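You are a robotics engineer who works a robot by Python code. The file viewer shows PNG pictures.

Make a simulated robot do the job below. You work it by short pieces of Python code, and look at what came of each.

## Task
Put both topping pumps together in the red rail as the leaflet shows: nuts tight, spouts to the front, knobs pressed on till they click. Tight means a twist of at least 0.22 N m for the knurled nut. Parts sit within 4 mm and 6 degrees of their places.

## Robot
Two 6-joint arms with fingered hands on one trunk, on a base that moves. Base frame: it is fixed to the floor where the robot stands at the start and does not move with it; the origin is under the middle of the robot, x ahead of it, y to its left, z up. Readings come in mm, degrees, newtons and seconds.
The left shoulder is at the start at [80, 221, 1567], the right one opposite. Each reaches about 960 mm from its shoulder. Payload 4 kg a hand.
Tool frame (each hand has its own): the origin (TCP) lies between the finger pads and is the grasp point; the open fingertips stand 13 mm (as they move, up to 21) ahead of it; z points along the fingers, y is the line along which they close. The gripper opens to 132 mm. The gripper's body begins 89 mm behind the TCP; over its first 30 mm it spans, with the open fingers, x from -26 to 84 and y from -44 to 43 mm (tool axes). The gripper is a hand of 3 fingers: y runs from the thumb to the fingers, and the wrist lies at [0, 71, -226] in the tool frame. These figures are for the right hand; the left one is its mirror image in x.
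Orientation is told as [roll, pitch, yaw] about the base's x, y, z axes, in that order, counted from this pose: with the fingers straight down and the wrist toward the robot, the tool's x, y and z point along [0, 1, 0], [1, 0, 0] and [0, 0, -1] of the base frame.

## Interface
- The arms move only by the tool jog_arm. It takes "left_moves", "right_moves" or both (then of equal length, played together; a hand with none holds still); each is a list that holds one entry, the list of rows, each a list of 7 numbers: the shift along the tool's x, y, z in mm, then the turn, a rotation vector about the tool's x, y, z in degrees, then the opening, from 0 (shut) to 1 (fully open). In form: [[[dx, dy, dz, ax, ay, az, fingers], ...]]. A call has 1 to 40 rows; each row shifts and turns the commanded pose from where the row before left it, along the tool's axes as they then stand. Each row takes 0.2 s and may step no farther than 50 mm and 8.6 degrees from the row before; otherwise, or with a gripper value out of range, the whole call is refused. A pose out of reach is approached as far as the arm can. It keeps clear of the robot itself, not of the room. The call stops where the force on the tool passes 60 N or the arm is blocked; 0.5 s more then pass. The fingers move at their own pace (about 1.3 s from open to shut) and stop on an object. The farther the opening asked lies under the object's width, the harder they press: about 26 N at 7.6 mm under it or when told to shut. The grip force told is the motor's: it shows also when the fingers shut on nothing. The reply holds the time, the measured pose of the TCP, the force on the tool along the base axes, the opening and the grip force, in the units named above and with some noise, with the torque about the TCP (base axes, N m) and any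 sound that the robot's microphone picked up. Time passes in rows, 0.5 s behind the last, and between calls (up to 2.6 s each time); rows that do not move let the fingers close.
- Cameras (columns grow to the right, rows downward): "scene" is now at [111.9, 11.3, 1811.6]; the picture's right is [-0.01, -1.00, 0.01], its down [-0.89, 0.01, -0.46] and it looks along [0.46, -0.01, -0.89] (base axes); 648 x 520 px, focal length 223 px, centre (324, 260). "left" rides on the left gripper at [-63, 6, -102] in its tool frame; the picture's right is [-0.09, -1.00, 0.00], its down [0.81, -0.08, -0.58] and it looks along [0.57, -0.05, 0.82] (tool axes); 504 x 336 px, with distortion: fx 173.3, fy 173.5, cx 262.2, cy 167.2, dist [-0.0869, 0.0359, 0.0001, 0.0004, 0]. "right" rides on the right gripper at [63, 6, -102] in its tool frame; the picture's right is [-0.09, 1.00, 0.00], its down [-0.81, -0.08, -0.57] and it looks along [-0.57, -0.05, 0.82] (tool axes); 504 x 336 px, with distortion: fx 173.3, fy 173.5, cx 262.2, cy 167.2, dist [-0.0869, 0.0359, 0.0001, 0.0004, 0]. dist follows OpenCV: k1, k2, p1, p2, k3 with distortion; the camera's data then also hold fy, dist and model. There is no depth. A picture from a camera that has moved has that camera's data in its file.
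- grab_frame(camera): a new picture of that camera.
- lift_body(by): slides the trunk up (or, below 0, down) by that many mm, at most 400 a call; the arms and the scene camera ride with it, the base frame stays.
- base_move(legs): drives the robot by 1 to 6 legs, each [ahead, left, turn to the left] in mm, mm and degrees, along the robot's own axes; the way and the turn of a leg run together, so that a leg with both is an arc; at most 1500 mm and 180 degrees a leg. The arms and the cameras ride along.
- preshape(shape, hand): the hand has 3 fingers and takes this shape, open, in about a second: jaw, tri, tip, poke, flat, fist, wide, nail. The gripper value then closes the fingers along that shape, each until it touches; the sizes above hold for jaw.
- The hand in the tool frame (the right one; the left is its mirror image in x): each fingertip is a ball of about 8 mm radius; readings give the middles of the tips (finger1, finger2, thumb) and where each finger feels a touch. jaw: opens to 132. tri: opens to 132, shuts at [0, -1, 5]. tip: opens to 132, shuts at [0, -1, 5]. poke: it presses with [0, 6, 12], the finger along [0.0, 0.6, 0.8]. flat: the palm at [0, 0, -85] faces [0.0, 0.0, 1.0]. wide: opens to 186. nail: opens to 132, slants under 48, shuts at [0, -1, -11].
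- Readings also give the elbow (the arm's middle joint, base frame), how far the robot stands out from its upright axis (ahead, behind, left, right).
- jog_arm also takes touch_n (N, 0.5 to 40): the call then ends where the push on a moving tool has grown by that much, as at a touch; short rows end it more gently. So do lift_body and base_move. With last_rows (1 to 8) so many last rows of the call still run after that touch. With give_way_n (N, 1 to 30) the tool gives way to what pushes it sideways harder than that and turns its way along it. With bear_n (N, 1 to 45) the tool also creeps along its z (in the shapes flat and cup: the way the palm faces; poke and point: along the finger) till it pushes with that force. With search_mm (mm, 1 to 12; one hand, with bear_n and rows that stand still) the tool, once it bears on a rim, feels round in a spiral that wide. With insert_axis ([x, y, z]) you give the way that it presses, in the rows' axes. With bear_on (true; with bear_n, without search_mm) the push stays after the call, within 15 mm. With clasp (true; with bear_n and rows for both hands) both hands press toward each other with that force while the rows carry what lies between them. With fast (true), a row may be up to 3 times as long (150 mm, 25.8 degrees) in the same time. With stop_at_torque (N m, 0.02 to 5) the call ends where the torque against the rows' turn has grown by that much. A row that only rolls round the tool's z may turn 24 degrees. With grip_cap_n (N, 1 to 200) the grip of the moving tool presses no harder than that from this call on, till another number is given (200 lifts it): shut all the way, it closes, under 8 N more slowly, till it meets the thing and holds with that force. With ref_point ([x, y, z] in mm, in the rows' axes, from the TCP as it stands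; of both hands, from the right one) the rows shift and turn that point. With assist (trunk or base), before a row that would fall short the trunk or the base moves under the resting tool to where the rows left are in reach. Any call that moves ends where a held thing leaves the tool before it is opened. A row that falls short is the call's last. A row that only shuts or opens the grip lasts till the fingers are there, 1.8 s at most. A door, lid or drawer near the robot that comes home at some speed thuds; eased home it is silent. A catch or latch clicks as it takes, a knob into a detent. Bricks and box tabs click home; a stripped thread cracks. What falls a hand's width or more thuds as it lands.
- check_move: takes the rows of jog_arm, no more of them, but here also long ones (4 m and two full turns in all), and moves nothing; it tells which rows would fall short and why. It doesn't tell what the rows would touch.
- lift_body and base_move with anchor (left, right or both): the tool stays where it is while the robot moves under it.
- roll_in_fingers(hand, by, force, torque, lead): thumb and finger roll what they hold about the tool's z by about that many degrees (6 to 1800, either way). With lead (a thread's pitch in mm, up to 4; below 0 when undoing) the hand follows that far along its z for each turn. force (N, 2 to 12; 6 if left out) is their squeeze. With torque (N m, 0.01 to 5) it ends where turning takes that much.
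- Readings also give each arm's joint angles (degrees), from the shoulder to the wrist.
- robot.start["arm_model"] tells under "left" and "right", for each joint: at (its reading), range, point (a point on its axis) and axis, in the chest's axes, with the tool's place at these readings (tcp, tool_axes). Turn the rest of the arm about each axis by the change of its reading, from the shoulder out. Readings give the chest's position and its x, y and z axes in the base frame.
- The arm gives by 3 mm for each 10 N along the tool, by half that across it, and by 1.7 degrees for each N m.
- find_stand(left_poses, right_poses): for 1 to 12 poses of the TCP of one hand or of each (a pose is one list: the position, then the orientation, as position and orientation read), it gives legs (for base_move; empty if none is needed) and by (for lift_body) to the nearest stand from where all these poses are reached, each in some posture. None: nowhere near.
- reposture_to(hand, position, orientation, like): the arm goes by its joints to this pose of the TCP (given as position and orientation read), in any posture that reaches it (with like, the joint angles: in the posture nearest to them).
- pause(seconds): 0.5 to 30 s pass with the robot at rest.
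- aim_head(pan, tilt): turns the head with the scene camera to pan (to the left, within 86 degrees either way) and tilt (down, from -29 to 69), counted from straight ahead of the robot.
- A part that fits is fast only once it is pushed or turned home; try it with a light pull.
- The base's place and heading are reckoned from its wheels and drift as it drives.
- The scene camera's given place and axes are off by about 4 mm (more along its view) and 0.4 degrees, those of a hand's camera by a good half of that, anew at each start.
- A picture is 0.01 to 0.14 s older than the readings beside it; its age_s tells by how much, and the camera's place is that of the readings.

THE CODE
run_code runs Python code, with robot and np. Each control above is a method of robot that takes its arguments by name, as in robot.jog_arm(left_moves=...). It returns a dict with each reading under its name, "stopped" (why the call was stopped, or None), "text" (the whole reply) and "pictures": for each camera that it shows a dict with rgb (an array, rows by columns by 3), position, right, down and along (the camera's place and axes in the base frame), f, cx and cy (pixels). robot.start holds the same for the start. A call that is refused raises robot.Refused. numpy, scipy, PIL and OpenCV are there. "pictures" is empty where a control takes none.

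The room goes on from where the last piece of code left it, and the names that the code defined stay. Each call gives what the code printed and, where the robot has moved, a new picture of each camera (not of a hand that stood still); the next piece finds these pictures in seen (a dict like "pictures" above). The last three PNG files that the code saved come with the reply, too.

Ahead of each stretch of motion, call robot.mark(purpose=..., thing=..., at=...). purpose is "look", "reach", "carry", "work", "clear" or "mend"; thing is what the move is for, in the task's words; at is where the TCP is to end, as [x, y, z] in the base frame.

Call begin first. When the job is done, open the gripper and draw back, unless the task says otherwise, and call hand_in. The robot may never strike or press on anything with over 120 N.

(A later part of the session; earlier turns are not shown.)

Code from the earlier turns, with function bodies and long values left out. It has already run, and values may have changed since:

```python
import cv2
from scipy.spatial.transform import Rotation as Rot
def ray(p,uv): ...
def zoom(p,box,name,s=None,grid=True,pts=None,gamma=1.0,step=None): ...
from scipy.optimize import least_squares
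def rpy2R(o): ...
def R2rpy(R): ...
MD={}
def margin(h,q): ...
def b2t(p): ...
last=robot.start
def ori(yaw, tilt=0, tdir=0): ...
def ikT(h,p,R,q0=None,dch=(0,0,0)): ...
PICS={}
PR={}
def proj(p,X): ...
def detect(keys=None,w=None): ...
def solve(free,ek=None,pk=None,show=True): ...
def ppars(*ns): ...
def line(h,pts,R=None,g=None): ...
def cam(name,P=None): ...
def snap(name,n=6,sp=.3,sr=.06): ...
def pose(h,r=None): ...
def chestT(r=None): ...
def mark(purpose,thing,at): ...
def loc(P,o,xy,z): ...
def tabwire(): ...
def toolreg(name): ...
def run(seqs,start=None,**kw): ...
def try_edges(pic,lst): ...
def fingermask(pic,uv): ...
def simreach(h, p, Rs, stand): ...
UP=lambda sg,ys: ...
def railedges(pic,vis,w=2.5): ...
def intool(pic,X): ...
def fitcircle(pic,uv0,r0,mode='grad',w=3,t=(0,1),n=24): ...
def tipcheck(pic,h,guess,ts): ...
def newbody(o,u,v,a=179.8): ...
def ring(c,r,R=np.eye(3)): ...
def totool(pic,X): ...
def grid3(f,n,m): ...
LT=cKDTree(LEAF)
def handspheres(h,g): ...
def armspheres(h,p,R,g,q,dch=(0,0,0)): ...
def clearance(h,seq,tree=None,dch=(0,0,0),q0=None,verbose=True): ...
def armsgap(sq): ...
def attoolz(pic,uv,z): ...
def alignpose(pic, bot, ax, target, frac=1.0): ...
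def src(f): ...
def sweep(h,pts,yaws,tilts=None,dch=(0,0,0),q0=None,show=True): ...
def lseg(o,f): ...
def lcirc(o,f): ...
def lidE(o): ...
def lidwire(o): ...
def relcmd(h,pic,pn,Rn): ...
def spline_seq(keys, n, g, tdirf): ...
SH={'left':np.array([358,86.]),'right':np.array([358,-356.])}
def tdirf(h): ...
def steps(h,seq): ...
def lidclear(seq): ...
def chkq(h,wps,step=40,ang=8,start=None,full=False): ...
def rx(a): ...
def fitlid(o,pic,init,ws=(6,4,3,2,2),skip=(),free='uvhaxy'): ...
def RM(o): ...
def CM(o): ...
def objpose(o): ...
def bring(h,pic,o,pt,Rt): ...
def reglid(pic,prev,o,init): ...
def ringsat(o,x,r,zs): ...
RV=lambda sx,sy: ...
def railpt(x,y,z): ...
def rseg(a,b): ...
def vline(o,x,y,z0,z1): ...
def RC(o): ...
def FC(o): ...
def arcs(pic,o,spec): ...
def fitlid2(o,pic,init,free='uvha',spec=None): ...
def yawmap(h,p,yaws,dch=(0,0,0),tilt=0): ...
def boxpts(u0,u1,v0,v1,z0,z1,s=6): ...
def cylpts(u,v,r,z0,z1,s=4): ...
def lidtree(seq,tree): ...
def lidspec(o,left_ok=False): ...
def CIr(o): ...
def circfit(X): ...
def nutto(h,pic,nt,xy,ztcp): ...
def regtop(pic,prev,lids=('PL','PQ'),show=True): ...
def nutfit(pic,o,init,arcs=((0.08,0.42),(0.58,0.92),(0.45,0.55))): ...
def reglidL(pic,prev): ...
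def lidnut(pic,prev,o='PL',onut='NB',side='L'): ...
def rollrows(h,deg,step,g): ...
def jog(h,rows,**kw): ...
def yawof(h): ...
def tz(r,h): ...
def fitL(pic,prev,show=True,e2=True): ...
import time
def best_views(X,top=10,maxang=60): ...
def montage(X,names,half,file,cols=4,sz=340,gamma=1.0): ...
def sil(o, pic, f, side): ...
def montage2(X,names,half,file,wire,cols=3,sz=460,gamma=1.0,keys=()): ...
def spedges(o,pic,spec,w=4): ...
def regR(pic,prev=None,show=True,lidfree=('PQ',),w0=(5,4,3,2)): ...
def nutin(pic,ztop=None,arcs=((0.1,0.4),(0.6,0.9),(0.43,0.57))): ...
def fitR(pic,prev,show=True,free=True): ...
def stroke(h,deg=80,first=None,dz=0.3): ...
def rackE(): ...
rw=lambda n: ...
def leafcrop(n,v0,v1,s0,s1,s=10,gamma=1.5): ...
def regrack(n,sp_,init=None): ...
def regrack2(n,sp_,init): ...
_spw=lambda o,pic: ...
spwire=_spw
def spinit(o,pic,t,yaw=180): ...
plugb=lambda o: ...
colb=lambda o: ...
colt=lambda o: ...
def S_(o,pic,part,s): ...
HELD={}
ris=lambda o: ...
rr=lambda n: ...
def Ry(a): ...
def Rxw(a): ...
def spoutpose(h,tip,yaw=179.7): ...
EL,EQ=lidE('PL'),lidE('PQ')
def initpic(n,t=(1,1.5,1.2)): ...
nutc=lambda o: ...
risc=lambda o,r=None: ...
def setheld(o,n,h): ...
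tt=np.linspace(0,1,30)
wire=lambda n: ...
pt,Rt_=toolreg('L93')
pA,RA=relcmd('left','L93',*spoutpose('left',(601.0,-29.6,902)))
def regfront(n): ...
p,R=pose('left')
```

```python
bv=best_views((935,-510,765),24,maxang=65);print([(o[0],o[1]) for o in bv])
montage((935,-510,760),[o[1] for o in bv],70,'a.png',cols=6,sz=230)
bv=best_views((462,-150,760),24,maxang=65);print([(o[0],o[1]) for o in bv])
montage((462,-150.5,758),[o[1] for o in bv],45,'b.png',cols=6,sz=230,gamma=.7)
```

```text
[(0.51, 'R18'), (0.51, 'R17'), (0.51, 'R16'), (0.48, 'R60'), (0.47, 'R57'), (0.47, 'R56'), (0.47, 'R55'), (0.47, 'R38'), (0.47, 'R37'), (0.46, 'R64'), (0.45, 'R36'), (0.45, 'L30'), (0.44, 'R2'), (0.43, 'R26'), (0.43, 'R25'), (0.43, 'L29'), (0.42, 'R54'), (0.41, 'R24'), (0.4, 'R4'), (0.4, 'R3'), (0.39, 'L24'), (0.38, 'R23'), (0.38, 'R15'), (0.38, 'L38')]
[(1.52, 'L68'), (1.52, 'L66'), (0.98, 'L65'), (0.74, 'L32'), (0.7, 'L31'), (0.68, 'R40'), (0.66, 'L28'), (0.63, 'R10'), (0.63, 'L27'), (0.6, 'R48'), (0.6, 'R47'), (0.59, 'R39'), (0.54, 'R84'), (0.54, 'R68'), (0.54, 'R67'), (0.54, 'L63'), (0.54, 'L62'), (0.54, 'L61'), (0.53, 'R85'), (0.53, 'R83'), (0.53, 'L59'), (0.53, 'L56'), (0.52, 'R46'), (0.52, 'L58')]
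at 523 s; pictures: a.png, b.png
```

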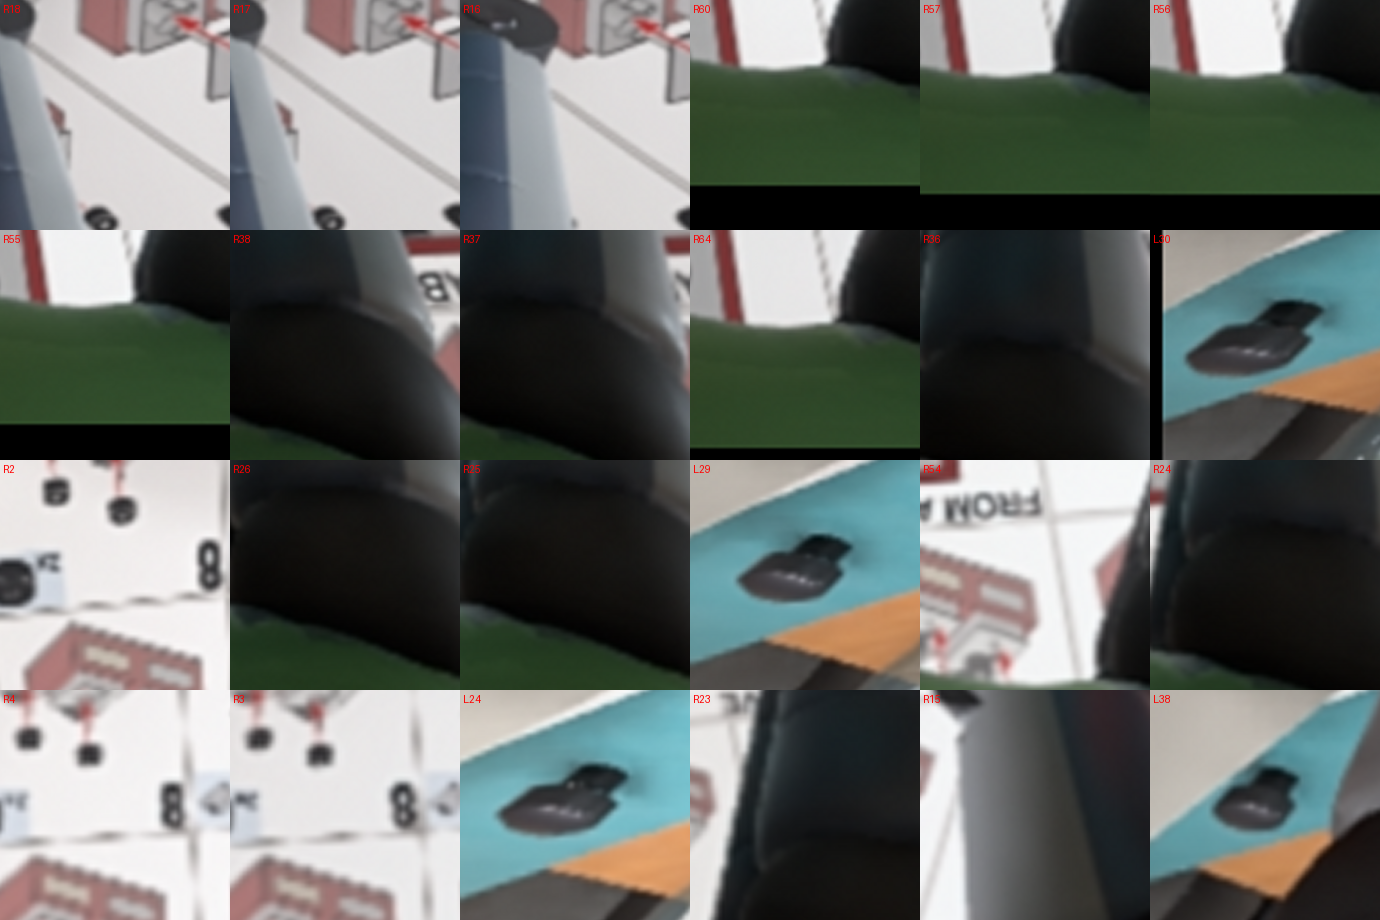

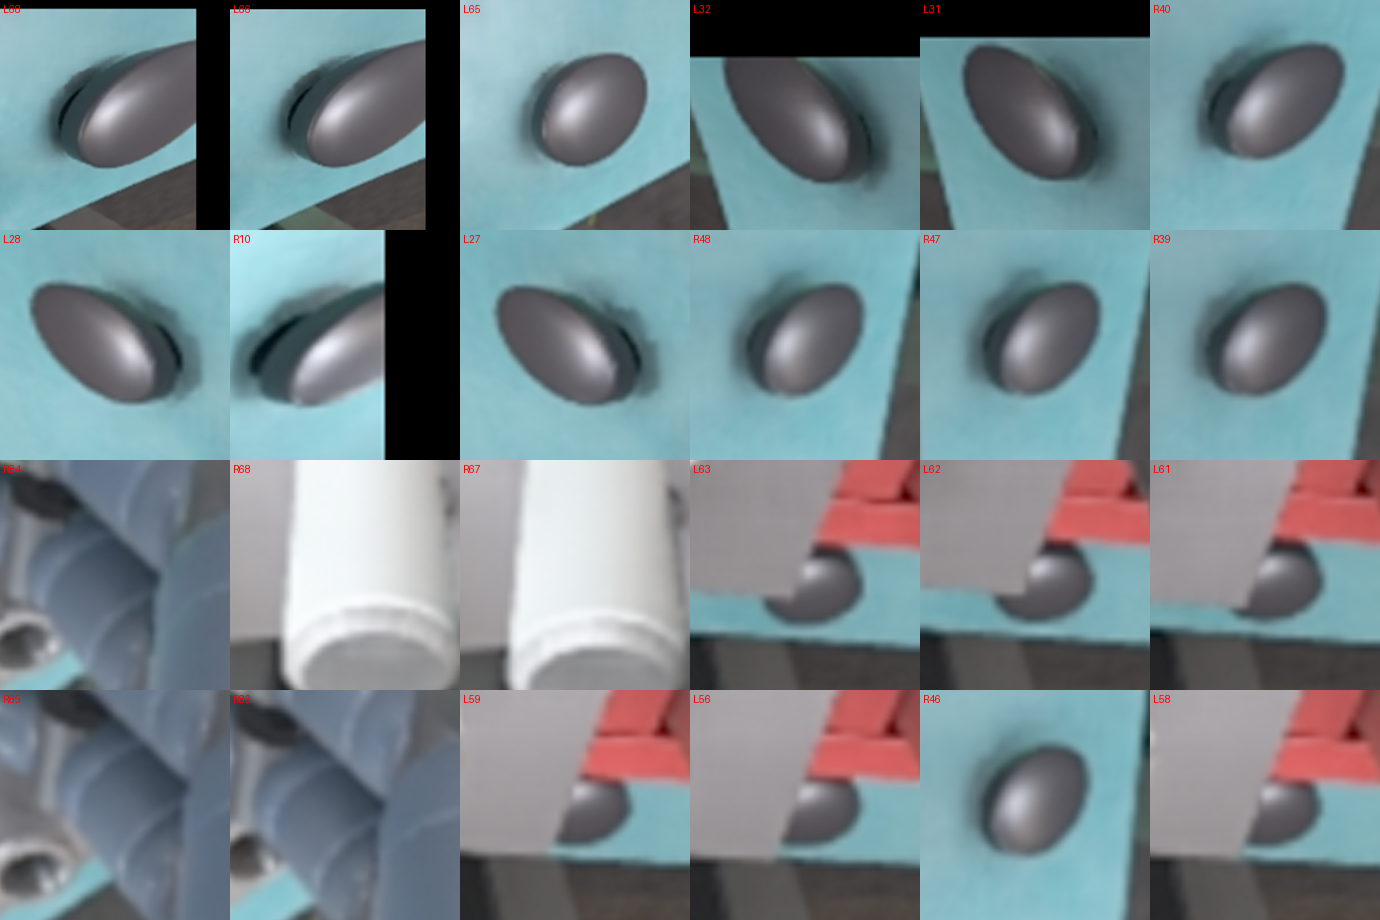

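```python
from scipy.spatial import ConvexHull
def contour(pic,X,half,score,thr,up=6):
    c=cam(pic);uv=proj(c,X)[0];z=(np.array(X)-c['position'])@c['along'];r=int(half*c['f']/z)+3
    H,W=c['rgb'].shape[:2];x0,y0=max(0,int(uv[0])-r),max(0,int(uv[1])-r);x1,y1=min(W,int(uv[0])+r),min(H,int(uv[1])+r)
    a=cv2.resize(c['rgb'][y0:y1,x0:x1].astype(np.float32),None,fx=up,fy=up,interpolation=cv2.INTER_LINEAR)
    s=score(a);t=thr(s) if callable(thr) else thr
    m=(s>t).astype(np.uint8);cs,_=cv2.findContours(m,cv2.RETR_EXTERNAL,cv2.CHAIN_APPROX_NONE)
    ctr=((uv[0]-x0+.5)*up,(uv[1]-y0+.5)*up)
    cs=max(cs,key=lambda k:cv2.pointPolygonTest(k,ctr,True))[:,0,:].astype(float)
    ok=(cs[:,0]>1)&(cs[:,1]>1)&(cs[:,0]<m.shape[1]-2)&(cs[:,1]<m.shape[0]-2)
    P_=(cs[ok]+.5)/up-.5+[x0,y0]
    return P_[::max(1,len(P_)//70)]
def hulldist(c,rings,pts):
    U=proj(c,np.vstack(rings));h=ConvexHull(U);return (pts@h.equations[:,:2].T+h.equations[:,2]).max(1)
def knobparts(o3,K,R=np.eye(3)):
    o3=np.array(o3,float);f=lambda z,r:ring(o3+R@[0,0,z],r,R)
    dome=[f(K['h2']+(K['h3']-K['h2'])*(1-s*s),K['rh']*s) for s in (1,.85,.65,.4,.05)]
    return [[f(0,K['rs']),f(K['hs'],K['rs'])],[f(K['hs'],K['rh'])]+dome]
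notteal=lambda a:-((a[...,1]+a[...,2])/2-a[...,0])
thr=lambda s:(np.percentile(s,25)+np.percentile(s,97))/2
CA={n:contour(n,(462,-150.5,760),40,notteal,thr) for n in ('L65','R46','R47','L28','R40','L66')}
C2={n:contour(n,(935,-510,760),45,lambda a:-a[...,1],lambda s:(np.percentile(s,40)+np.percentile(s,90))/2) for n in ('L29','L30','L24')}
K={'rs':11,'hs':13,'rh':22,'h2':24,'h3':32};KN=list(K)
def res(x):
    K=dict(zip(KN,x[4:]));r=[]
    for C_,o3 in ((CA,(x[0],x[1],741.4)),(C2,(x[2],x[3],741.4))):
        for n,pts in C_.items(): r.append(np.min([hulldist(cam(n),pp,pts) for pp in knobparts(o3,K)],0))
    return np.concatenate(r)
s=least_squares(res,[462,-150.5,935,-510]+[K[k] for k in KN],loss='cauchy',f_scale=.5);print(s.x.round(1),np.sqrt(np.mean(s.fun**2)))
K=dict(zip(KN,s.x[4:]));kA3=np.r_[s.x[:2],741.4];k23=np.r_[s.x[2:4],741.4]
montage2(kA3+[0,0,18],list(CA),45,'a.png',lambda n:sum(knobparts(kA3,K),[]),cols=3,sz=400,gamma=.7)
montage2(k23+[0,0,18],list(C2),70,'b.png',lambda n:sum(knobparts(k23,K),[]),cols=3,sz=460,gamma=.7)
```

```text
[ 461.4 -152.4  933.8 -519.1   17.9   14.1   19.1   23.7   28.5] 1.1719368729386044
at 523 s; pictures: a.png, b.png
```

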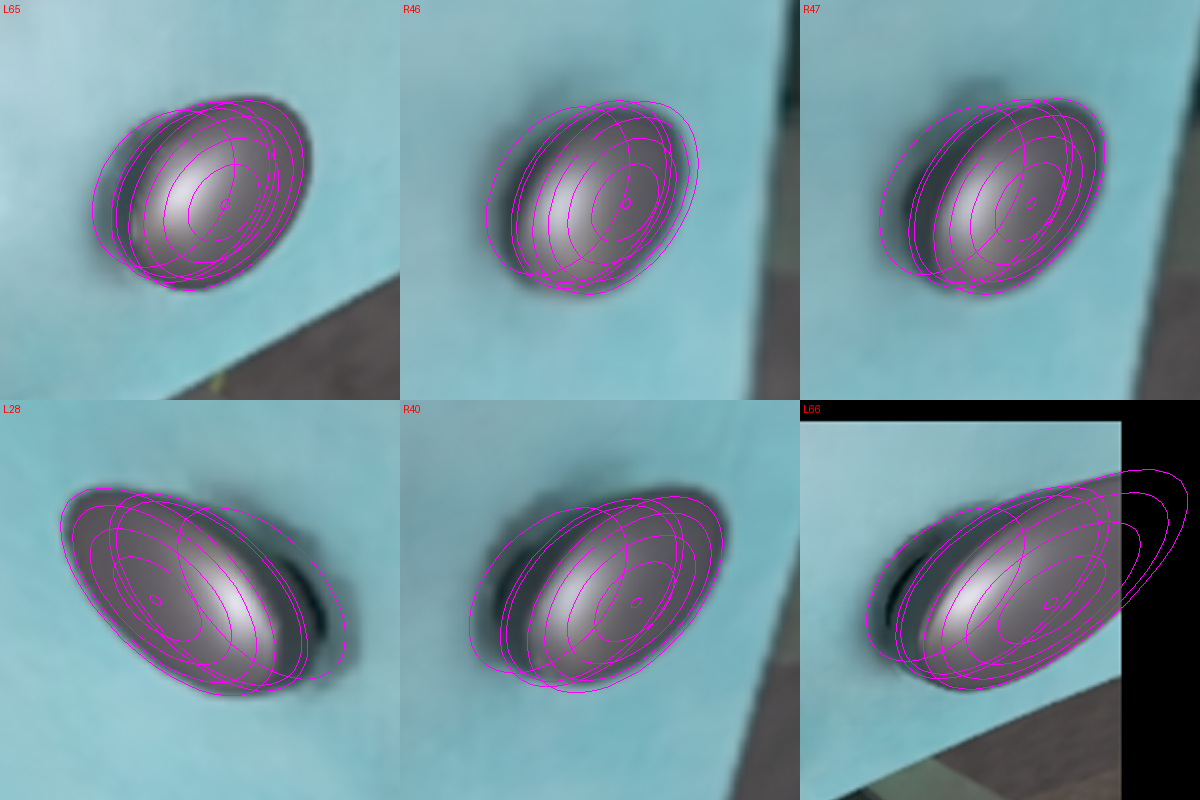

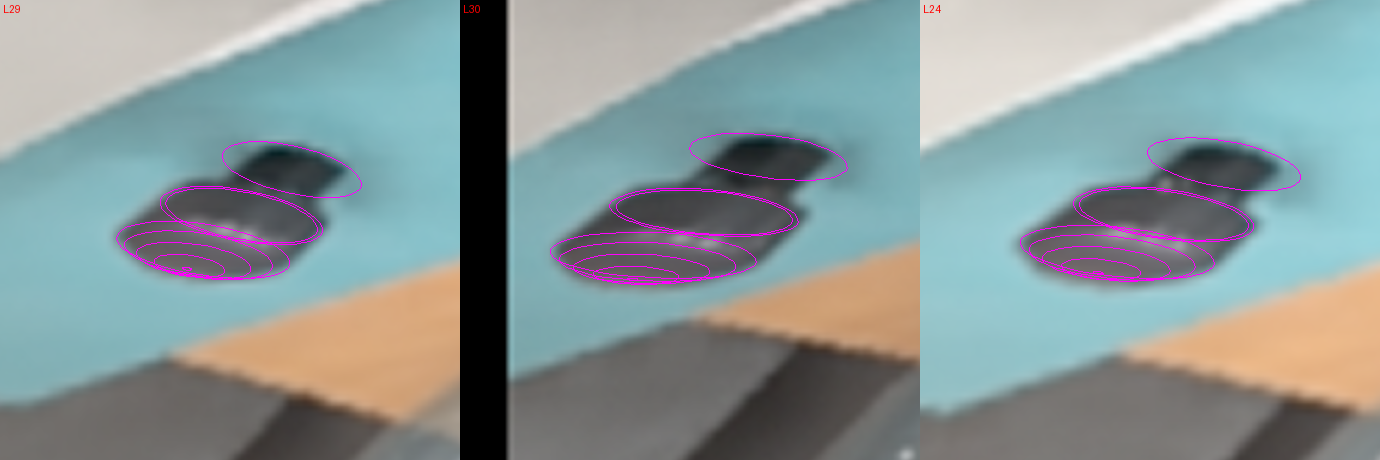

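```python
K.update(rs=12.3,hs=13.5,rh=19.5,h2=23.5,h3=29.5)
blue=lambda a:(a[...,2]-a[...,1])/(a.sum(-1)+100);yel=lambda a:(a[...,0]-a[...,2])/(a.sum(-1)+60)
thr2=lambda s:(np.percentile(s,20)+np.percentile(s,88))/2
CB={n:contour(n,(936,-98,750),25,blue,thr2) for n in ('R89','R90','R92','L32','L38','L23')}
CY={n:contour(n,(846,-234,752),27,yel,thr2) for n in ('R89','R90','R92','L24','L30')}
COL={}
for nm,C_,x0 in (('blue',CB,[936,-98,12.5,14]),('yellow',CY,[846,-234,12.5,21])):
    f=lambda x:[ring((x[0],x[1],741.4),x[2]),ring((x[0],x[1],741.4+x[3]),x[2])]
    s=least_squares(lambda x:np.concatenate([hulldist(cam(n),f(x),pts) for n,pts in C_.items()]),x0,loss='cauchy',f_scale=.5);COL[nm]=s.x;print(nm,s.x.round(1),np.sqrt(np.mean(s.fun**2)))
    x=s.x;montage2((x[0],x[1],750),list(C_),28,nm+'.png',lambda n:f(x)+[ring((x[0],x[1],741.4+x[3]),6.75)],cols=3,sz=400)
print(chestT()[0], SH if 'SH' in globals() else None)
```

```text
blue [935.4 -97.9  13.1  11.3] 1.0640289609191989
yellow [ 848.4 -235.5   12.8   22. ] 0.5363180552059068
[ 289.   -136.21 1481.6 ] {'left': array([358.,  86.]), 'right': array([ 358., -356.])}
at 523 s; pictures: blue.png, yellow.png
```

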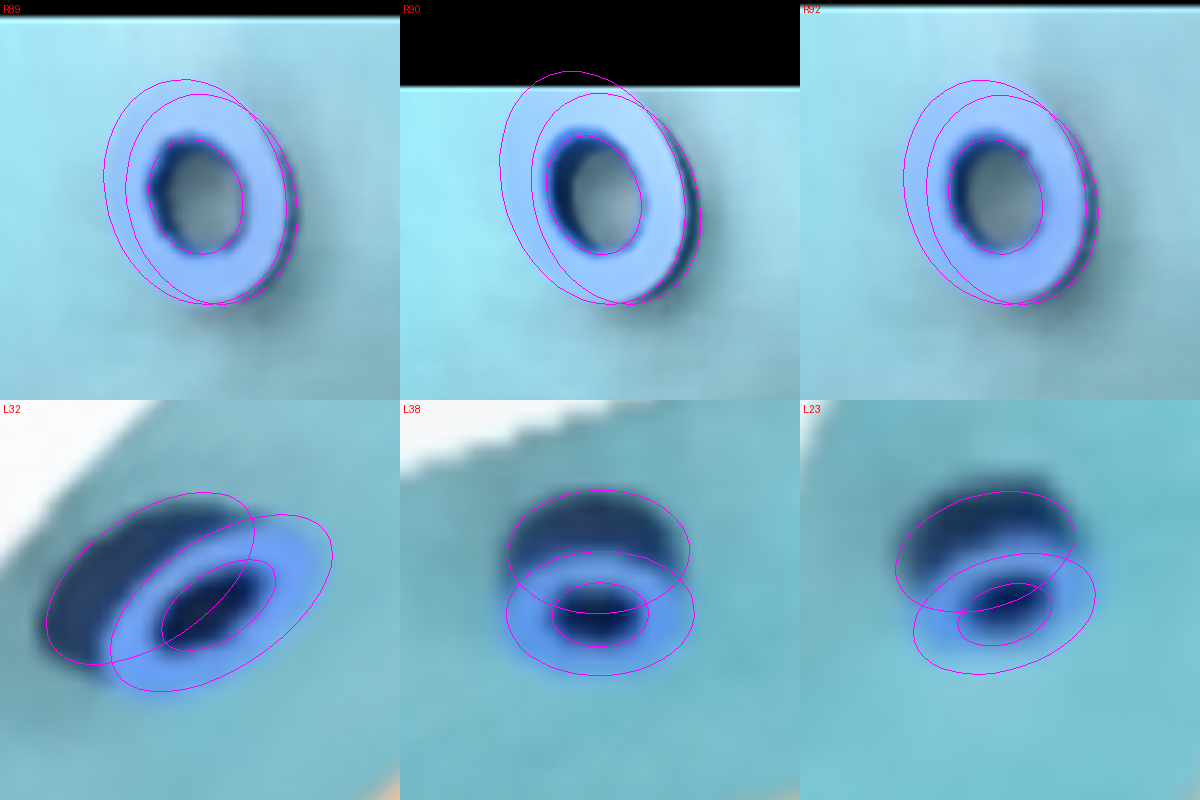

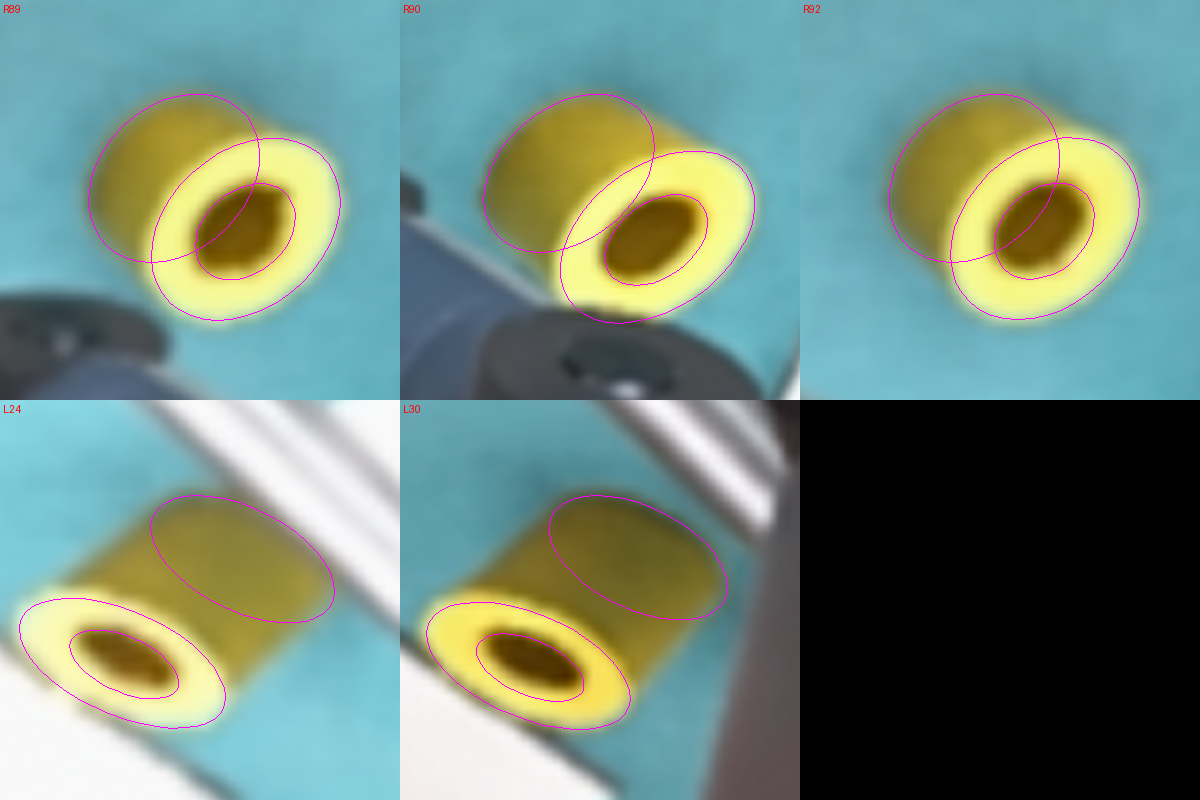

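```python
def evalpose(h,p,yaw,tilt=0,td=None,dch=(0,0,0),g=0.4,tree=None):
    p=np.array(p,float);sh=SH[h]+np.array(dch[:2]);psi=np.degrees(np.arctan2(p[1]-sh[1],p[0]-sh[0]));sg=1 if h=='left' else -1
    rel=(yaw-psi+180)%360-180;q0=np.array([sg*psi,10,0,70,np.sign(rel)*30*sg,-80,rel*sg*0.85])
    R=ori(yaw,tilt,psi if td is None else td);q,e=ikT(h,p,R,q0,dch)
    if e>1: return -50,-99,q
    S=armspheres(h,p,R,g,q,dch);d=((tree or LT).query(S[:,:3])[0]-S[:,3]).min()
    return min(margin(h,q),q[3]-33),d,q
t0=time.time()
for du in (0,70,130):
  for dv in (0,-150):
    for dz in (-100,-50,0,60):
        best=(-99,)
        for yaw in (-50,-60,-75,-90,-110,-130,50,70,90):
            m,d,q=evalpose('right',(934,-519,765),yaw,0,None,(du,dv,dz))
            sc=min(m*2,d)
            if sc>best[0]: best=(round(sc),yaw,round(m),round(d),q.round().astype(int).tolist())
        print(du,dv,dz,best)
print(time.time()-t0)
```

```text
0 0 -100 (-23, -110, -2, -23, [22, 42, 0, 31, 41, -78, 78])
0 0 -50 (-33, -130, -14, -33, [21, 44, 0, 19, 46, -58, 85])
0 0 0 (-99,)
0 0 60 (-99,)
0 -150 -100 (-13, -75, -6, -7, [7, 45, 0, 27, 36, -89, 62])
0 -150 -50 (-18, -110, 0, -18, [7, 37, 0, 33, 43, -66, 86])
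0 -150 0 (-99,)
0 -150 60 (-99,)
70 0 -100 (-4, -50, 2, -4, [21, 40, 0, 35, 19, -110, 30])
70 0 -50 (-7, 50, -3, 7, [10, 38, 0, 30, -34, -90, -53])
70 0 0 (-10, 90, 0, -10, [9, 31, 0, 33, -45, -65, -79])
70 0 60 (-99,)
70 -150 -100 (-22, 50, 4, -22, [-5, 31, 0, 52, -29, -111, -48])
70 -150 -50 (2, -50, 1, 2, [6, 36, 0, 34, 27, -100, 41])
70 -150 0 (-11, 90, 1, -11, [-7, 30, 0, 34, -42, -75, -68])
70 -150 60 (-26, -130, -12, -26, [7, 31, 0, 21, 54, -41, 83])
130 0 -100 (-22, -50, -5, -22, [23, 26, 0, 59, 20, -120, 32])
130 0 -50 (-2, -50, 5, -2, [23, 30, 0, 45, 18, -110, 28])
130 0 0 (9, 50, 6, 9, [12, 27, 0, 39, -35, -89, -54])
130 0 60 (-6, 90, -3, 1, [11, 26, 0, 30, -49, -58, -73])
130 -150 -100 (-28, 50, -2, -28, [-6, 19, 0, 70, -31, -117, -51])
130 -150 -50 (-17, -50, 6, -17, [7, 21, 0, 59, 27, -109, 45])
130 -150 0 (6, 50, 9, 6, [-6, 26, 0, 42, -27, -98, -41])
130 -150 60 (-3, 90, -2, 0, [-8, 25, 0, 31, -43, -70, -61])
4.889429807662964
at 523 s; pictures: none, as the robot has not moved
```

```python
from scipy.optimize import minimize
def oriT(yaw,ax,ay): return rpy2R([0,0,yaw])@Rot.from_rotvec(np.radians([ax,ay,0])).as_matrix()
def evalR(h,p,yaw,ax,ay,dch,g=0.45,q0=None,full=False):
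    p=np.array(p,float);sh=SH[h]+np.array(dch[:2]);psi=np.degrees(np.arctan2(p[1]-sh[1],p[0]-sh[0]));sg=1 if h=='left' else -1
    rel=(yaw-psi+180)%360-180
    if q0 is None: q0=np.array([sg*psi,25,0,45,np.sign(rel)*30*sg,-85,rel*sg*0.85])
    R=oriT(yaw,ax,ay);q,e=ikT(h,p,R,q0,dch)
    S=armspheres(h,p,R,g,q,dch);D=(LT.query(S[:,:3])[0]-S[:,3]);i=D.argmin()
    out=(margin(h,q),q[3]-33-e*2,D[i],q)
    return out+((S[i].round(),) if full else ())
t0=time.time()
for h,y0 in (('right',-45),('right',45),('right',-100)):
  for du,dv in ((70,0),(130,0),(130,-150)):
    def f(x):
        yaw,ax,ay,dz=x;m,el,d,q=evalR(h,(934,-519,765),yaw,np.clip(ax,-5,5),np.clip(ay,-12,12),(du,dv,np.clip(dz,-200,100)))
        return -min(3*m,3*el,d)+0.01*(abs(ax)+abs(ay))
    s=minimize(f,[y0,0,0,-40],method='Nelder-Mead',options=dict(maxfev=150,initial_simplex=np.array([[y0,0,0,-40],[y0*0.7,0,0,-40],[y0,4,0,-40],[y0,0,8,-40],[y0,0,0,0]])))
    x=s.x;x[1]=np.clip(x[1],-5,5);x[2]=np.clip(x[2],-12,12);o=evalR(h,(934,-519,765),*x[:3],(du,dv,x[3]),full=True)
    print(h,du,dv,x.round(1),'m %.1f el %.1f d %.1f'%o[:3],o[3].round().astype(int).tolist(),o[4])
print(time.time()-t0)
print(MD['right']['rng'])
```

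```text
right 70 0 [-21.1  -5.   -5.5 -84.2] m 5.7 el 1.8 d 5.4 [15, 39, 0, 35, -1, -109, 8] [ 885. -489. 1039.   40.]
right 130 0 [-31.3  -1.7  -0.8 -31.8] m 7.5 el 4.8 d 14.6 [20, 32, 0, 38, 6, -107, 12] [ 860. -503. 1062.   40.]
right 130 -150 [-39.6  -0.3  -3.8  -9.3] m 12.6 el 6.0 d 18.0 [4, 29, 0, 39, 19, -102, 35] [ 895. -545. 1047.   40.]
right 70 0 [ 38.2   2.1  -2.3 -75.2] m 14.8 el 1.1 d 3.4 [10, 38, 0, 34, -32, -100, -45] [ 851. -440. 1051.   40.]
right 130 0 [ 39.3  -2.3   5.  -19.6] m 19.1 el 5.7 d 17.0 [15, 30, 0, 39, -27, -96, -52] [ 861. -462. 1064.   40.]
right 130 -150 [38.1  0.6  2.2 -9.6] m 12.3 el 5.8 d 17.5 [-4, 29, 0, 39, -21, -103, -33] [ 862. -490. 1065.   40.]
right 70 0 [-43.7  -5.   -2.9 -80.2] m 8.7 el 1.7 d 0.8 [18, 39, 0, 35, 12, -106, 27] [ 876. -513. 1041.   40.]
right 130 0 [-39.6  -5.   -7.7 -26.1] m 10.4 el 5.5 d 16.5 [18, 31, 0, 38, 6, -105, 24] [ 861. -486. 1064.   40.]
right 130 -150 [-57.1  -5.  -10.8  -8.3] m 18.4 el 6.3 d 18.8 [3, 29, 0, 39, 22, -97, 55] [ 895. -534. 1048.   40.]
9.801328420639038
[[-107.  107.]
 [ -66.  124.]
 [   0.    0.]
 [   2.  147.]
 [-164.  164.]
 [-115.  115.]
 [-172.  172.]]
at 523 s; pictures: none, as the robot has not moved
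```

```python
zoom(PICS['L93'],(190,150,350,310),'a.png',gamma=.6);zoom(PICS['R93'],(170,150,330,310),'b.png',gamma=.6)
bv=best_views((330,-135,300),12,maxang=50);print(bv)
print({k:v for k,v in robot.start.items() if k not in('pictures','arm_model','text')}.keys())
print(robot.start['text'])
```

```text
[(0.31, 'L68', [317, 100], [527.0, -75.0, 864.0]), (0.31, 'L66', [317, 100], [528.0, -75.0, 864.0]), (0.27, 'L65', [309, 94], [531.0, -75.0, 937.0]), (0.27, 'L32', [171, 19], [639.0, -115.0, 1003.0]), (0.27, 'L31', [174, 21], [639.0, -114.0, 1017.0]), (0.27, 'L28', [169, 17], [615.0, 14.0, 1004.0]), (0.27, 'L27', [170, 17], [617.0, 17.0, 1017.0]), (0.26, 'R40', [358, 46], [639.0, -235.0, 1003.0]), (0.26, 'R35', [360, 35], [659.0, -92.0, 1006.0]), (0.26, 'R34', [360, 35], [659.0, -93.0, 1006.0]), (0.25, 'R48', [339, 37], [654.0, -242.0, 1034.0]), (0.25, 'R47', [338, 37], [653.0, -242.0, 1034.0])]
dict_keys(['stopped', 't', 'left_position', 'left_orientation', 'left_force', 'left_torque', 'left_grip_width', 'left_gripper_force', 'left_shape', 'left_fingertips', 'left_joint angles', 'left_elbow', 'right_position', 'right_orientation', 'right_force', 'right_torque', 'right_grip_width', 'right_gripper_force', 'right_shape', 'right_fingertips', 'right_joint angles', 'right_elbow', 'trunk travel left (down, up)', 'robot x, y, heading', 'stands out', 'chest position', 'chest axes', 'head pan, tilt'])
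t: 0.0
left_position: [443.6, 594.6, 978.8]
left_orientation: [-0.2, 0.0, 0.0]
left_force: [0.0, 0.2, -0.2]
left_torque: [0.01, 0.01, 0.01]
left_grip_width: 132.2
left_gripper_force: 0.1
left_shape: jaw
left_fingertips: [[-11.8, 73.9, 5.1], [12.3, 74.6, 3.8], [-0.1, -75.2, 3.6]]
left_joint angles: [40.9, 29.6, 0.0, 58.8, -28.1, -117.1, -47.3]
left_elbow: [239.8, 363.3, 1260.2]
right_position: [524.1, -542.3, 980.5]
right_orientation: [-0.1, 0.1, 0.1]
right_force: [-0.7, -0.3, 0.7]
right_torque: [-0.01, 0.02, 0.01]
right_grip_width: 132.0
right_gripper_force: 0.1
right_shape: jaw
right_fingertips: [[12.1, 73.5, 5.0], [-12.1, 73.9, 5.4], [-0.9, -75.2, 4.0]]
right_joint angles: [33.3, 40.4, 0.0, 39.0, -22.0, -112.6, -35.8]
right_elbow: [307.6, -369.0, 1303.7]
trunk travel left (down, up): [-819.0, 21.0]
robot x, y, heading: [1.0, -0.3, -0.3]
stands out: [661.0, 290.0, 652.0, 597.0]
chest position: [15.3, 9.7, 1569.7]
chest axes: [[1.0, -0.0001, -0.0096], [0.0, 1.0, -0.0068], [0.0096, 0.0068, 0.9999]]
head pan, tilt: [-0.8, 62.2]
at 523 s; pictures: a.png, b.png
```

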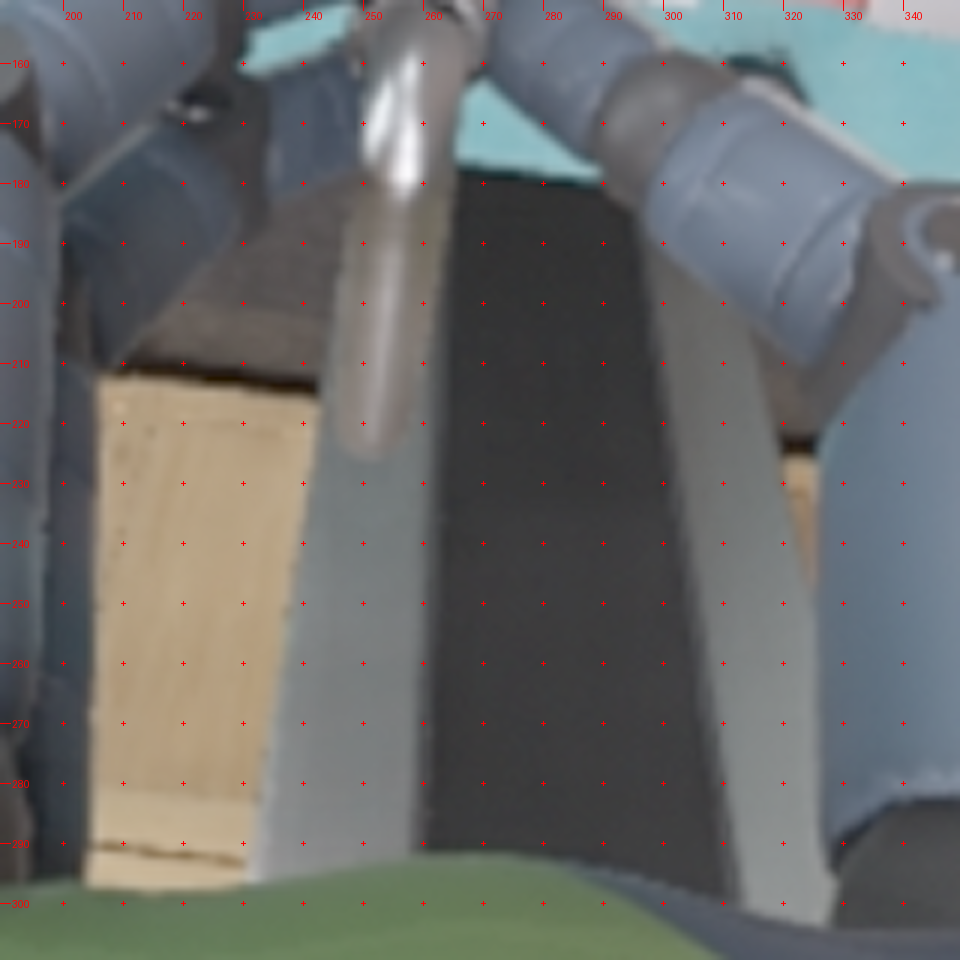

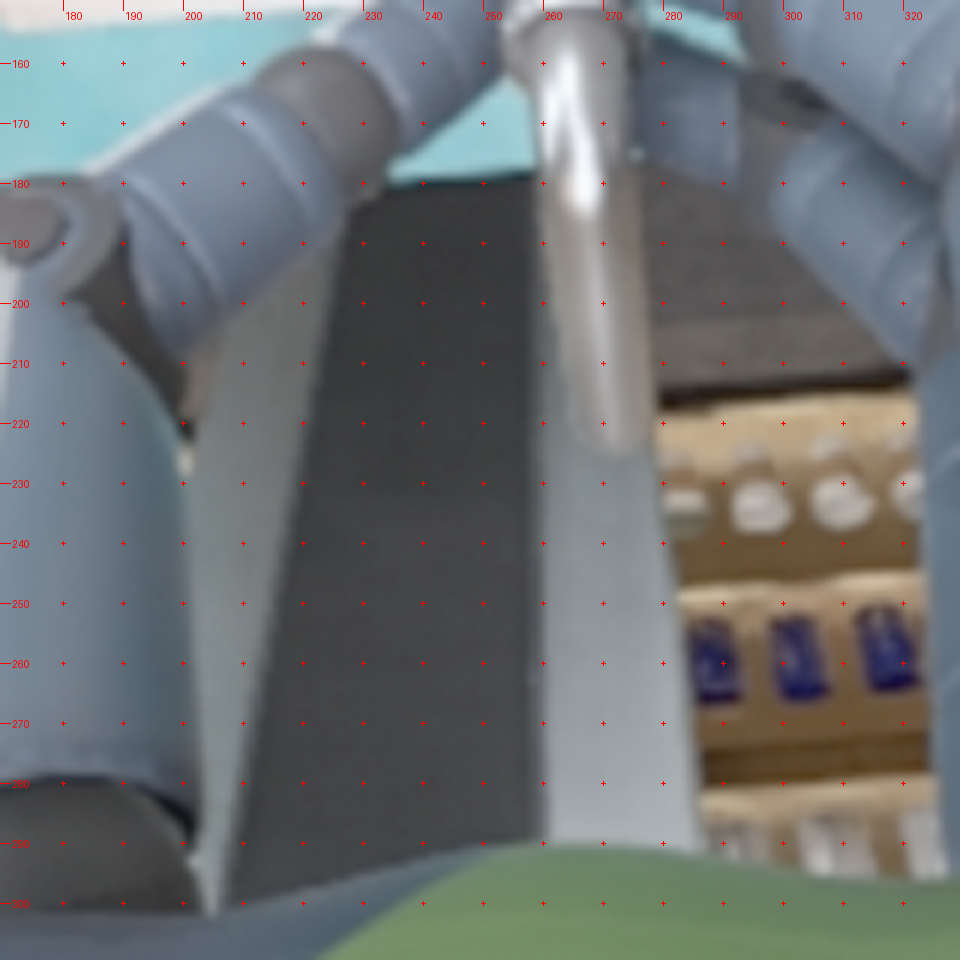

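```python
def vert(obs):
    A=[];b=[]
    for n,uv in obs:
        c=cam(n);d=ray(c,uv)[:2];nn=np.array([-d[1],d[0]])/np.linalg.norm(d);A.append(nn);b.append(nn@c['position'][:2])
    return np.linalg.lstsq(np.array(A),np.array(b),rcond=None)[0]
print(vert([('L93',(260.5,260)),('R93',(214.8,260))]),vert([('L93',(306.5,260)),('R93',(259.5,260))]))
zoom(PICS['L66'],(0,0,504,336),'a.png',s=3,gamma=.6);zoom(PICS['R79'],(200,120,420,336),'b.png',gamma=.6)
print(last['robot x, y, heading'],b2t(np.r_[last['robot x, y, heading'][:2],0]))
```

```text
[212.28 -71.53] [ 219.26 -193.25]
[296.4, -50.4, 16.7] [ 269.65 -132.98    0.  ]
at 523 s; pictures: a.png, b.png
```

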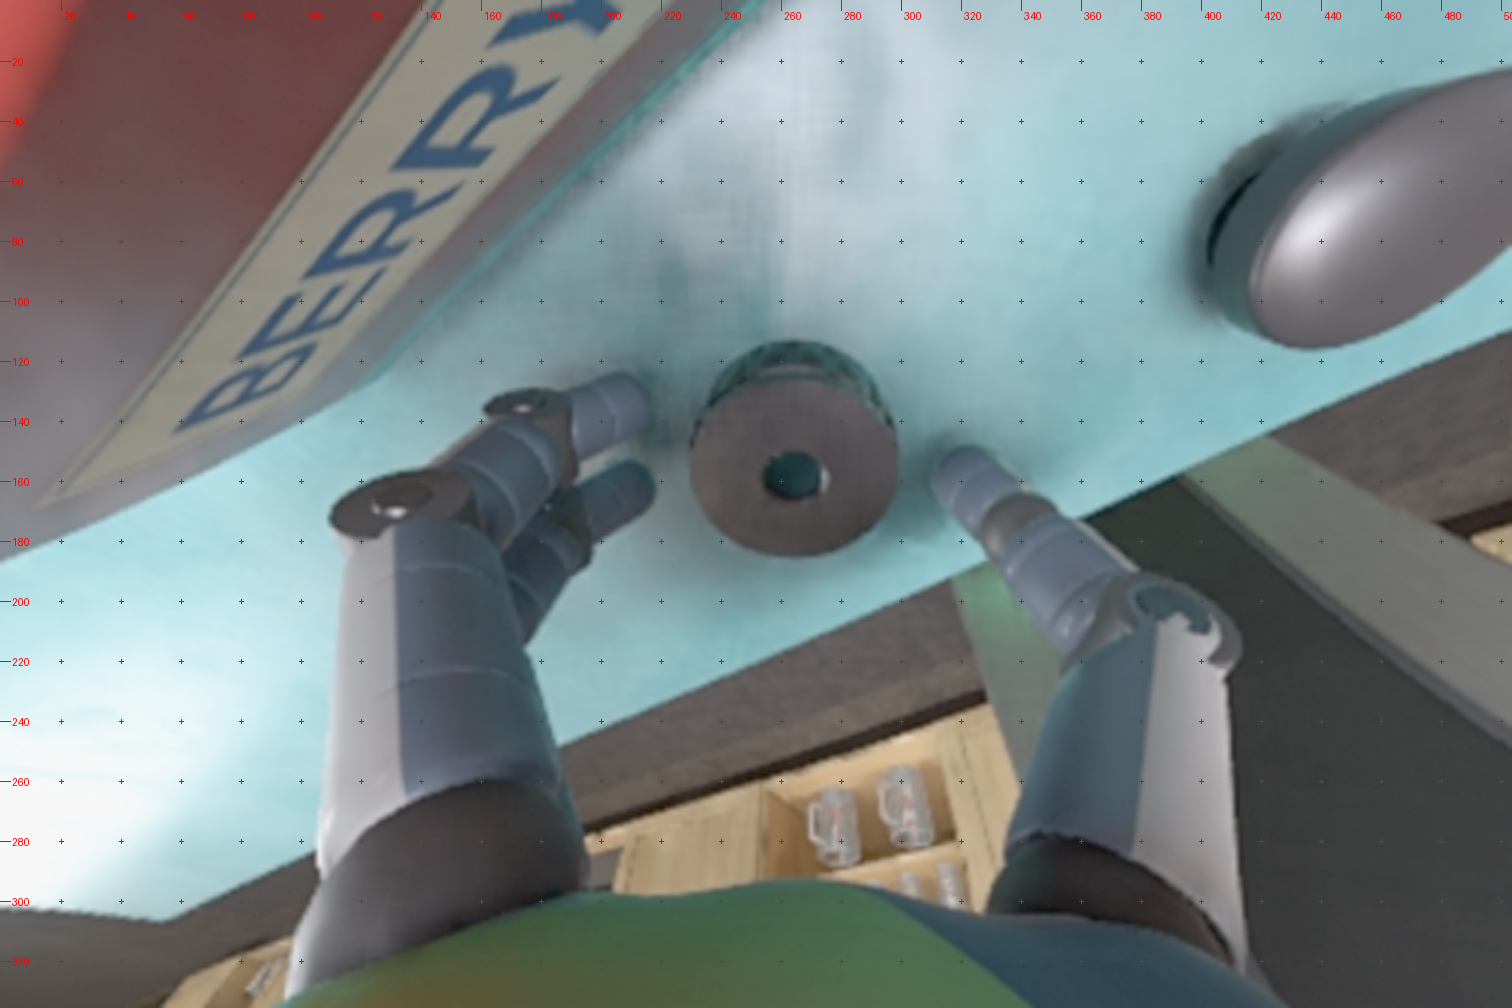

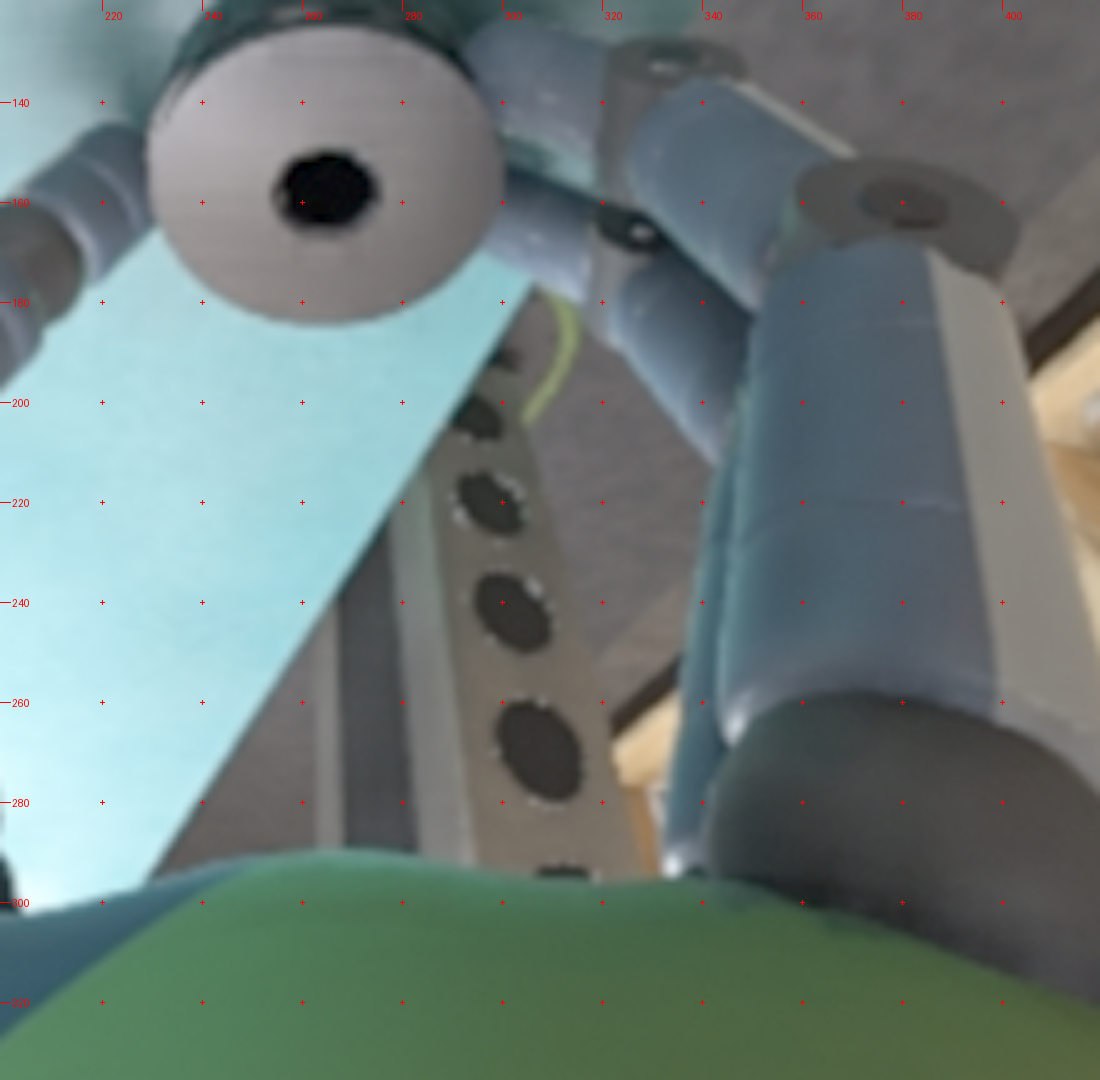

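```python
def bestyaw(h,p,dch,yaws,ax=-0.8,ay=0,g=0.4):
    o=[]
    for y in yaws:
        m,el,d,q=evalR(h,p,y,ax,ay,dch,g);o.append((y,int(min(m,el)),int(d)))
    return ' '.join('%d:%d/%d'%x for x in o if x[1]>0 and x[2]>0)
YS=list(range(-170,180,20))
for dch in ((0,0,-80),(70,0,0),(100,0,0),(150,0,0),(150,-60,0),(150,60,0)):
    print('== stand',dch)
    for nm,h,p in (('blue','left',(935,-98,755)),('blue','right',(935,-98,755)),('yel','left',(848,-235,760)),('yel','right',(848,-235,760)),('rodL','left',(661,-30,975)),('rodL','right',(661,-30,975)),('rodR','left',(661,-174,975)),('rodR','right',(661,-174,975)),('knob2','right',(934,-519,765))):
        print('  ',nm,h,bestyaw(h,p,dch,YS))
```

```text
== stand (0, 0, -80)
   blue left -170:13/112 -150:6/91 110:2/140 130:11/156 150:14/158 170:3/135
   blue right -150:1/82
   yel left 70:2/4 90:13/3 110:21/5 130:20/9 170:24/5
   yel right 30:1/17 50:6/9 70:11/4 90:18/3 110:28/5 130:35/1 150:40/12 170:27/5
   rodL left -170:9/268 -150:12/268 -130:1/256 110:11/232 130:9/231 150:2/239 170:1/253
   rodL right -170:20/247 -150:8/239 -110:13/245 -90:18/236 -70:9/231 150:2/239 170:12/253
   rodR left -170:14/149 -150:4/162 70:3/150 90:13/152 110:20/142 130:2/135 170:19/138
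   rodR right -170:12/149 -130:9/151 -110:16/148 -90:8/143 150:6/133 170:15/138
   knob2 right 
== stand (70, 0, 0)
   blue left -170:11/112 -150:3/91 110:2/140 130:10/156 150:14/158 170:10/135
   blue right 
   yel left 90:10/3 110:17/5 130:19/9 150:4/12 170:18/5
   yel right 30:1/17 50:5/9 70:11/4 90:18/3 110:25/5 130:31/1 150:36/12 170:38/5
   rodL left -170:12/268 -150:14/268 -130:9/256 70:1/252 90:14/241 110:13/232 130:11/231 170:10/253
   rodL right -170:28/247 -150:19/239 -110:9/245 -90:29/236 -70:22/231 -50:10/232 150:5/239 170:17/253
   rodR left -170:20/149 -150:8/162 50:4/149 70:16/150 90:23/152 110:19/142 150:11/133 170:22/138
   rodR right -170:16/149 -150:3/162 -130:5/151 -110:16/148 -90:19/143 -70:10/136 150:12/133 170:18/138
   knob2 right 
== stand (100, 0, 0)
   blue left -170:20/112 -150:15/91 -130:6/78 90:6/128 110:15/140 130:20/156 150:12/158 170:11/135
   blue right -170:9/97 -130:9/60 -110:3/49 170:3/115
   yel left 70:12/4 90:19/3 110:24/5 130:14/9 150:8/12 170:25/5
   yel right 30:7/15 50:9/9 70:14/4 90:22/3 110:32/5 130:37/1 150:41/12 170:39/5
   rodL left -170:9/268 -150:11/268 -130:7/256 70:3/252 90:12/241 110:10/232 130:8/231 170:8/253
   rodL right -170:25/247 -150:23/239 -130:1/238 -110:5/245 -90:26/236 -70:23/231 -50:12/232 150:2/239 170:14/253
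   rodR left -170:18/149 -150:6/162 50:6/149 70:18/150 90:20/152 110:15/142 150:16/133 170:20/138
   rodR right -170:14/149 -150:8/162 -130:1/151 -110:13/148 -90:15/143 -70:13/136 150:9/133 170:16/138
   knob2 right 70:3/3
== stand (150, 0, 0)
   blue left -170:32/112 -150:28/91 -130:22/78 -110:14/75 -90:5/83 50:7/132 70:16/125 90:23/128 110:29/140 130:32/156 150:7/158 170:15/135
   blue right -170:23/89 -130:24/55 -110:20/40 -90:14/34 -70:5/43 130:2/127 150:12/118 170:19/105
   yel left 10:1/17 30:10/17 50:18/9 70:25/4 90:31/3 110:34/5 130:7/9 150:14/12 170:34/5
   yel right 30:2/11 50:5/9 70:10/4 90:18/3 110:28/5 130:40/1 150:49/12 170:43/5
   rodL left -170:6/268 -150:8/268 -130:2/256 70:7/252 90:7/241 110:5/232 130:4/231 170:5/253
   rodL right -170:21/247 -150:26/239 -130:9/238 -90:20/236 -70:27/231 -50:15/232 -30:3/234 170:10/253
   rodR left -170:13/149 50:10/149 70:18/150 90:15/152 110:7/142 130:1/135 150:15/133 170:17/138
   rodR right -170:11/149 -150:9/162 -110:9/148 -90:11/143 -70:13/136 -50:5/133 150:4/133 170:13/138
   knob2 right -70:8/1 -50:1/16 30:7/17 50:15/1
== stand (150, -60, 0)
   blue left -170:36/112 -150:34/91 -130:29/78 -110:23/75 -90:16/83 -70:8/101 -50:1/123 30:4/146 50:12/132 70:19/125 90:26/128 110:31/140 130:35/156 150:20/158 170:1/135
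   blue right -170:11/81 -150:7/63 -130:14/46 -110:10/32 -90:2/31 170:4/100
   yel left -10:10/15 10:14/17 30:21/17 50:27/9 70:33/4 90:37/3 110:41/5 130:17/9 150:3/12 170:37/5
   yel right 30:4/4 50:5/9 70:9/4 90:16/3 110:25/5 130:36/1 150:43/12 170:46/5
   rodL left -170:3/268 -150:4/268 -130:6/256 90:7/241 110:5/232 130:3/231 150:3/239 170:2/253
   rodL right -170:21/247 -150:31/239 -130:12/238 -90:16/236 -70:29/231 -50:19/232 -30:7/226 170:9/253
   rodR left -170:13/149 -150:5/162 50:5/149 70:13/150 90:11/152 110:9/142 150:9/133 170:11/138
   rodR right -170:17/149 -150:15/162 -130:2/151 -110:7/148 -90:15/143 -70:18/136 -50:10/133 170:12/138
   knob2 right -50:11/6 -30:7/17 -10:5/13 10:7/13 30:12/12
== stand (150, 60, 0)
   blue left -170:24/112 -150:19/91 -130:11/78 70:9/125 90:18/128 110:24/140 130:27/156 170:26/135
   blue right -170:21/100 -130:31/64 -110:27/52 -90:21/44 -70:14/49 -50:4/62 110:8/136 130:17/137 150:24/129 170:29/115
   yel left 50:4/9 70:14/4 90:21/3 110:25/5 150:24/12 170:22/5
   yel right 10:1/2 30:2/17 50:6/9 70:13/4 90:22/3 110:33/5 130:46/1 150:52/12 170:31/5
   rodL left -170:11/268 -150:7/268 50:2/241 70:12/252 90:9/241 110:8/232 150:7/239 170:9/253
   rodL right -170:20/247 -150:18/239 -130:4/238 -110:3/245 -90:18/236 -70:20/231 -50:11/232 170:11/253
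   rodR left -170:10/149 30:2/151 50:14/149 70:24/150 90:22/152 130:7/135 150:22/133 170:22/138
   rodR right -170:6/149 -150:5/162 -130:5/151 -110:6/148 -90:7/143 -70:10/136 150:10/133 170:8/138
   knob2 right 50:9/8
at 523 s; pictures: none, as the robot has not moved
```

```python
setheld('SR','R93','right')
montage2(np.array([PR['SRu']-15,PR['SRv'],PR['SRh']-5]),['L93','R93'],45,'a.png',lambda n:spwire('SR',n),cols=2,sz=700,gamma=.8)
kk=try_edges('L93',[(risc('PQ',5.7),0,.95,14,'grad',1.5)])+try_edges('R93',[(risc('PQ',5.7),0,.95,14,'grad',1.5)])
PR['PQrx']+=0.9;PR['PQry']=-0.6
for w in (1.5,1): detect(kk,w=w);solve(['PQrx','PQry','rish'],kk,[],show=(w==1))
risR=loc(PR,'PQ',[[PR['PQrx'],PR['PQry']]],PR['rish'])[0];print(risR.round(2))
montage2(risR,['L93','R93'],18,'b.png',lambda n:[risc('PQ',r)(PR,tt) for r in (None,5.7)],cols=2,sz=600,keys=kk)
```

```text
PQrx=60.51±0.17  PQry=-0.87±0.16  rish=26.47±0.24
rms px {}
[ 600.67 -172.18  895.7 ]
at 523 s; pictures: a.png, b.png
```

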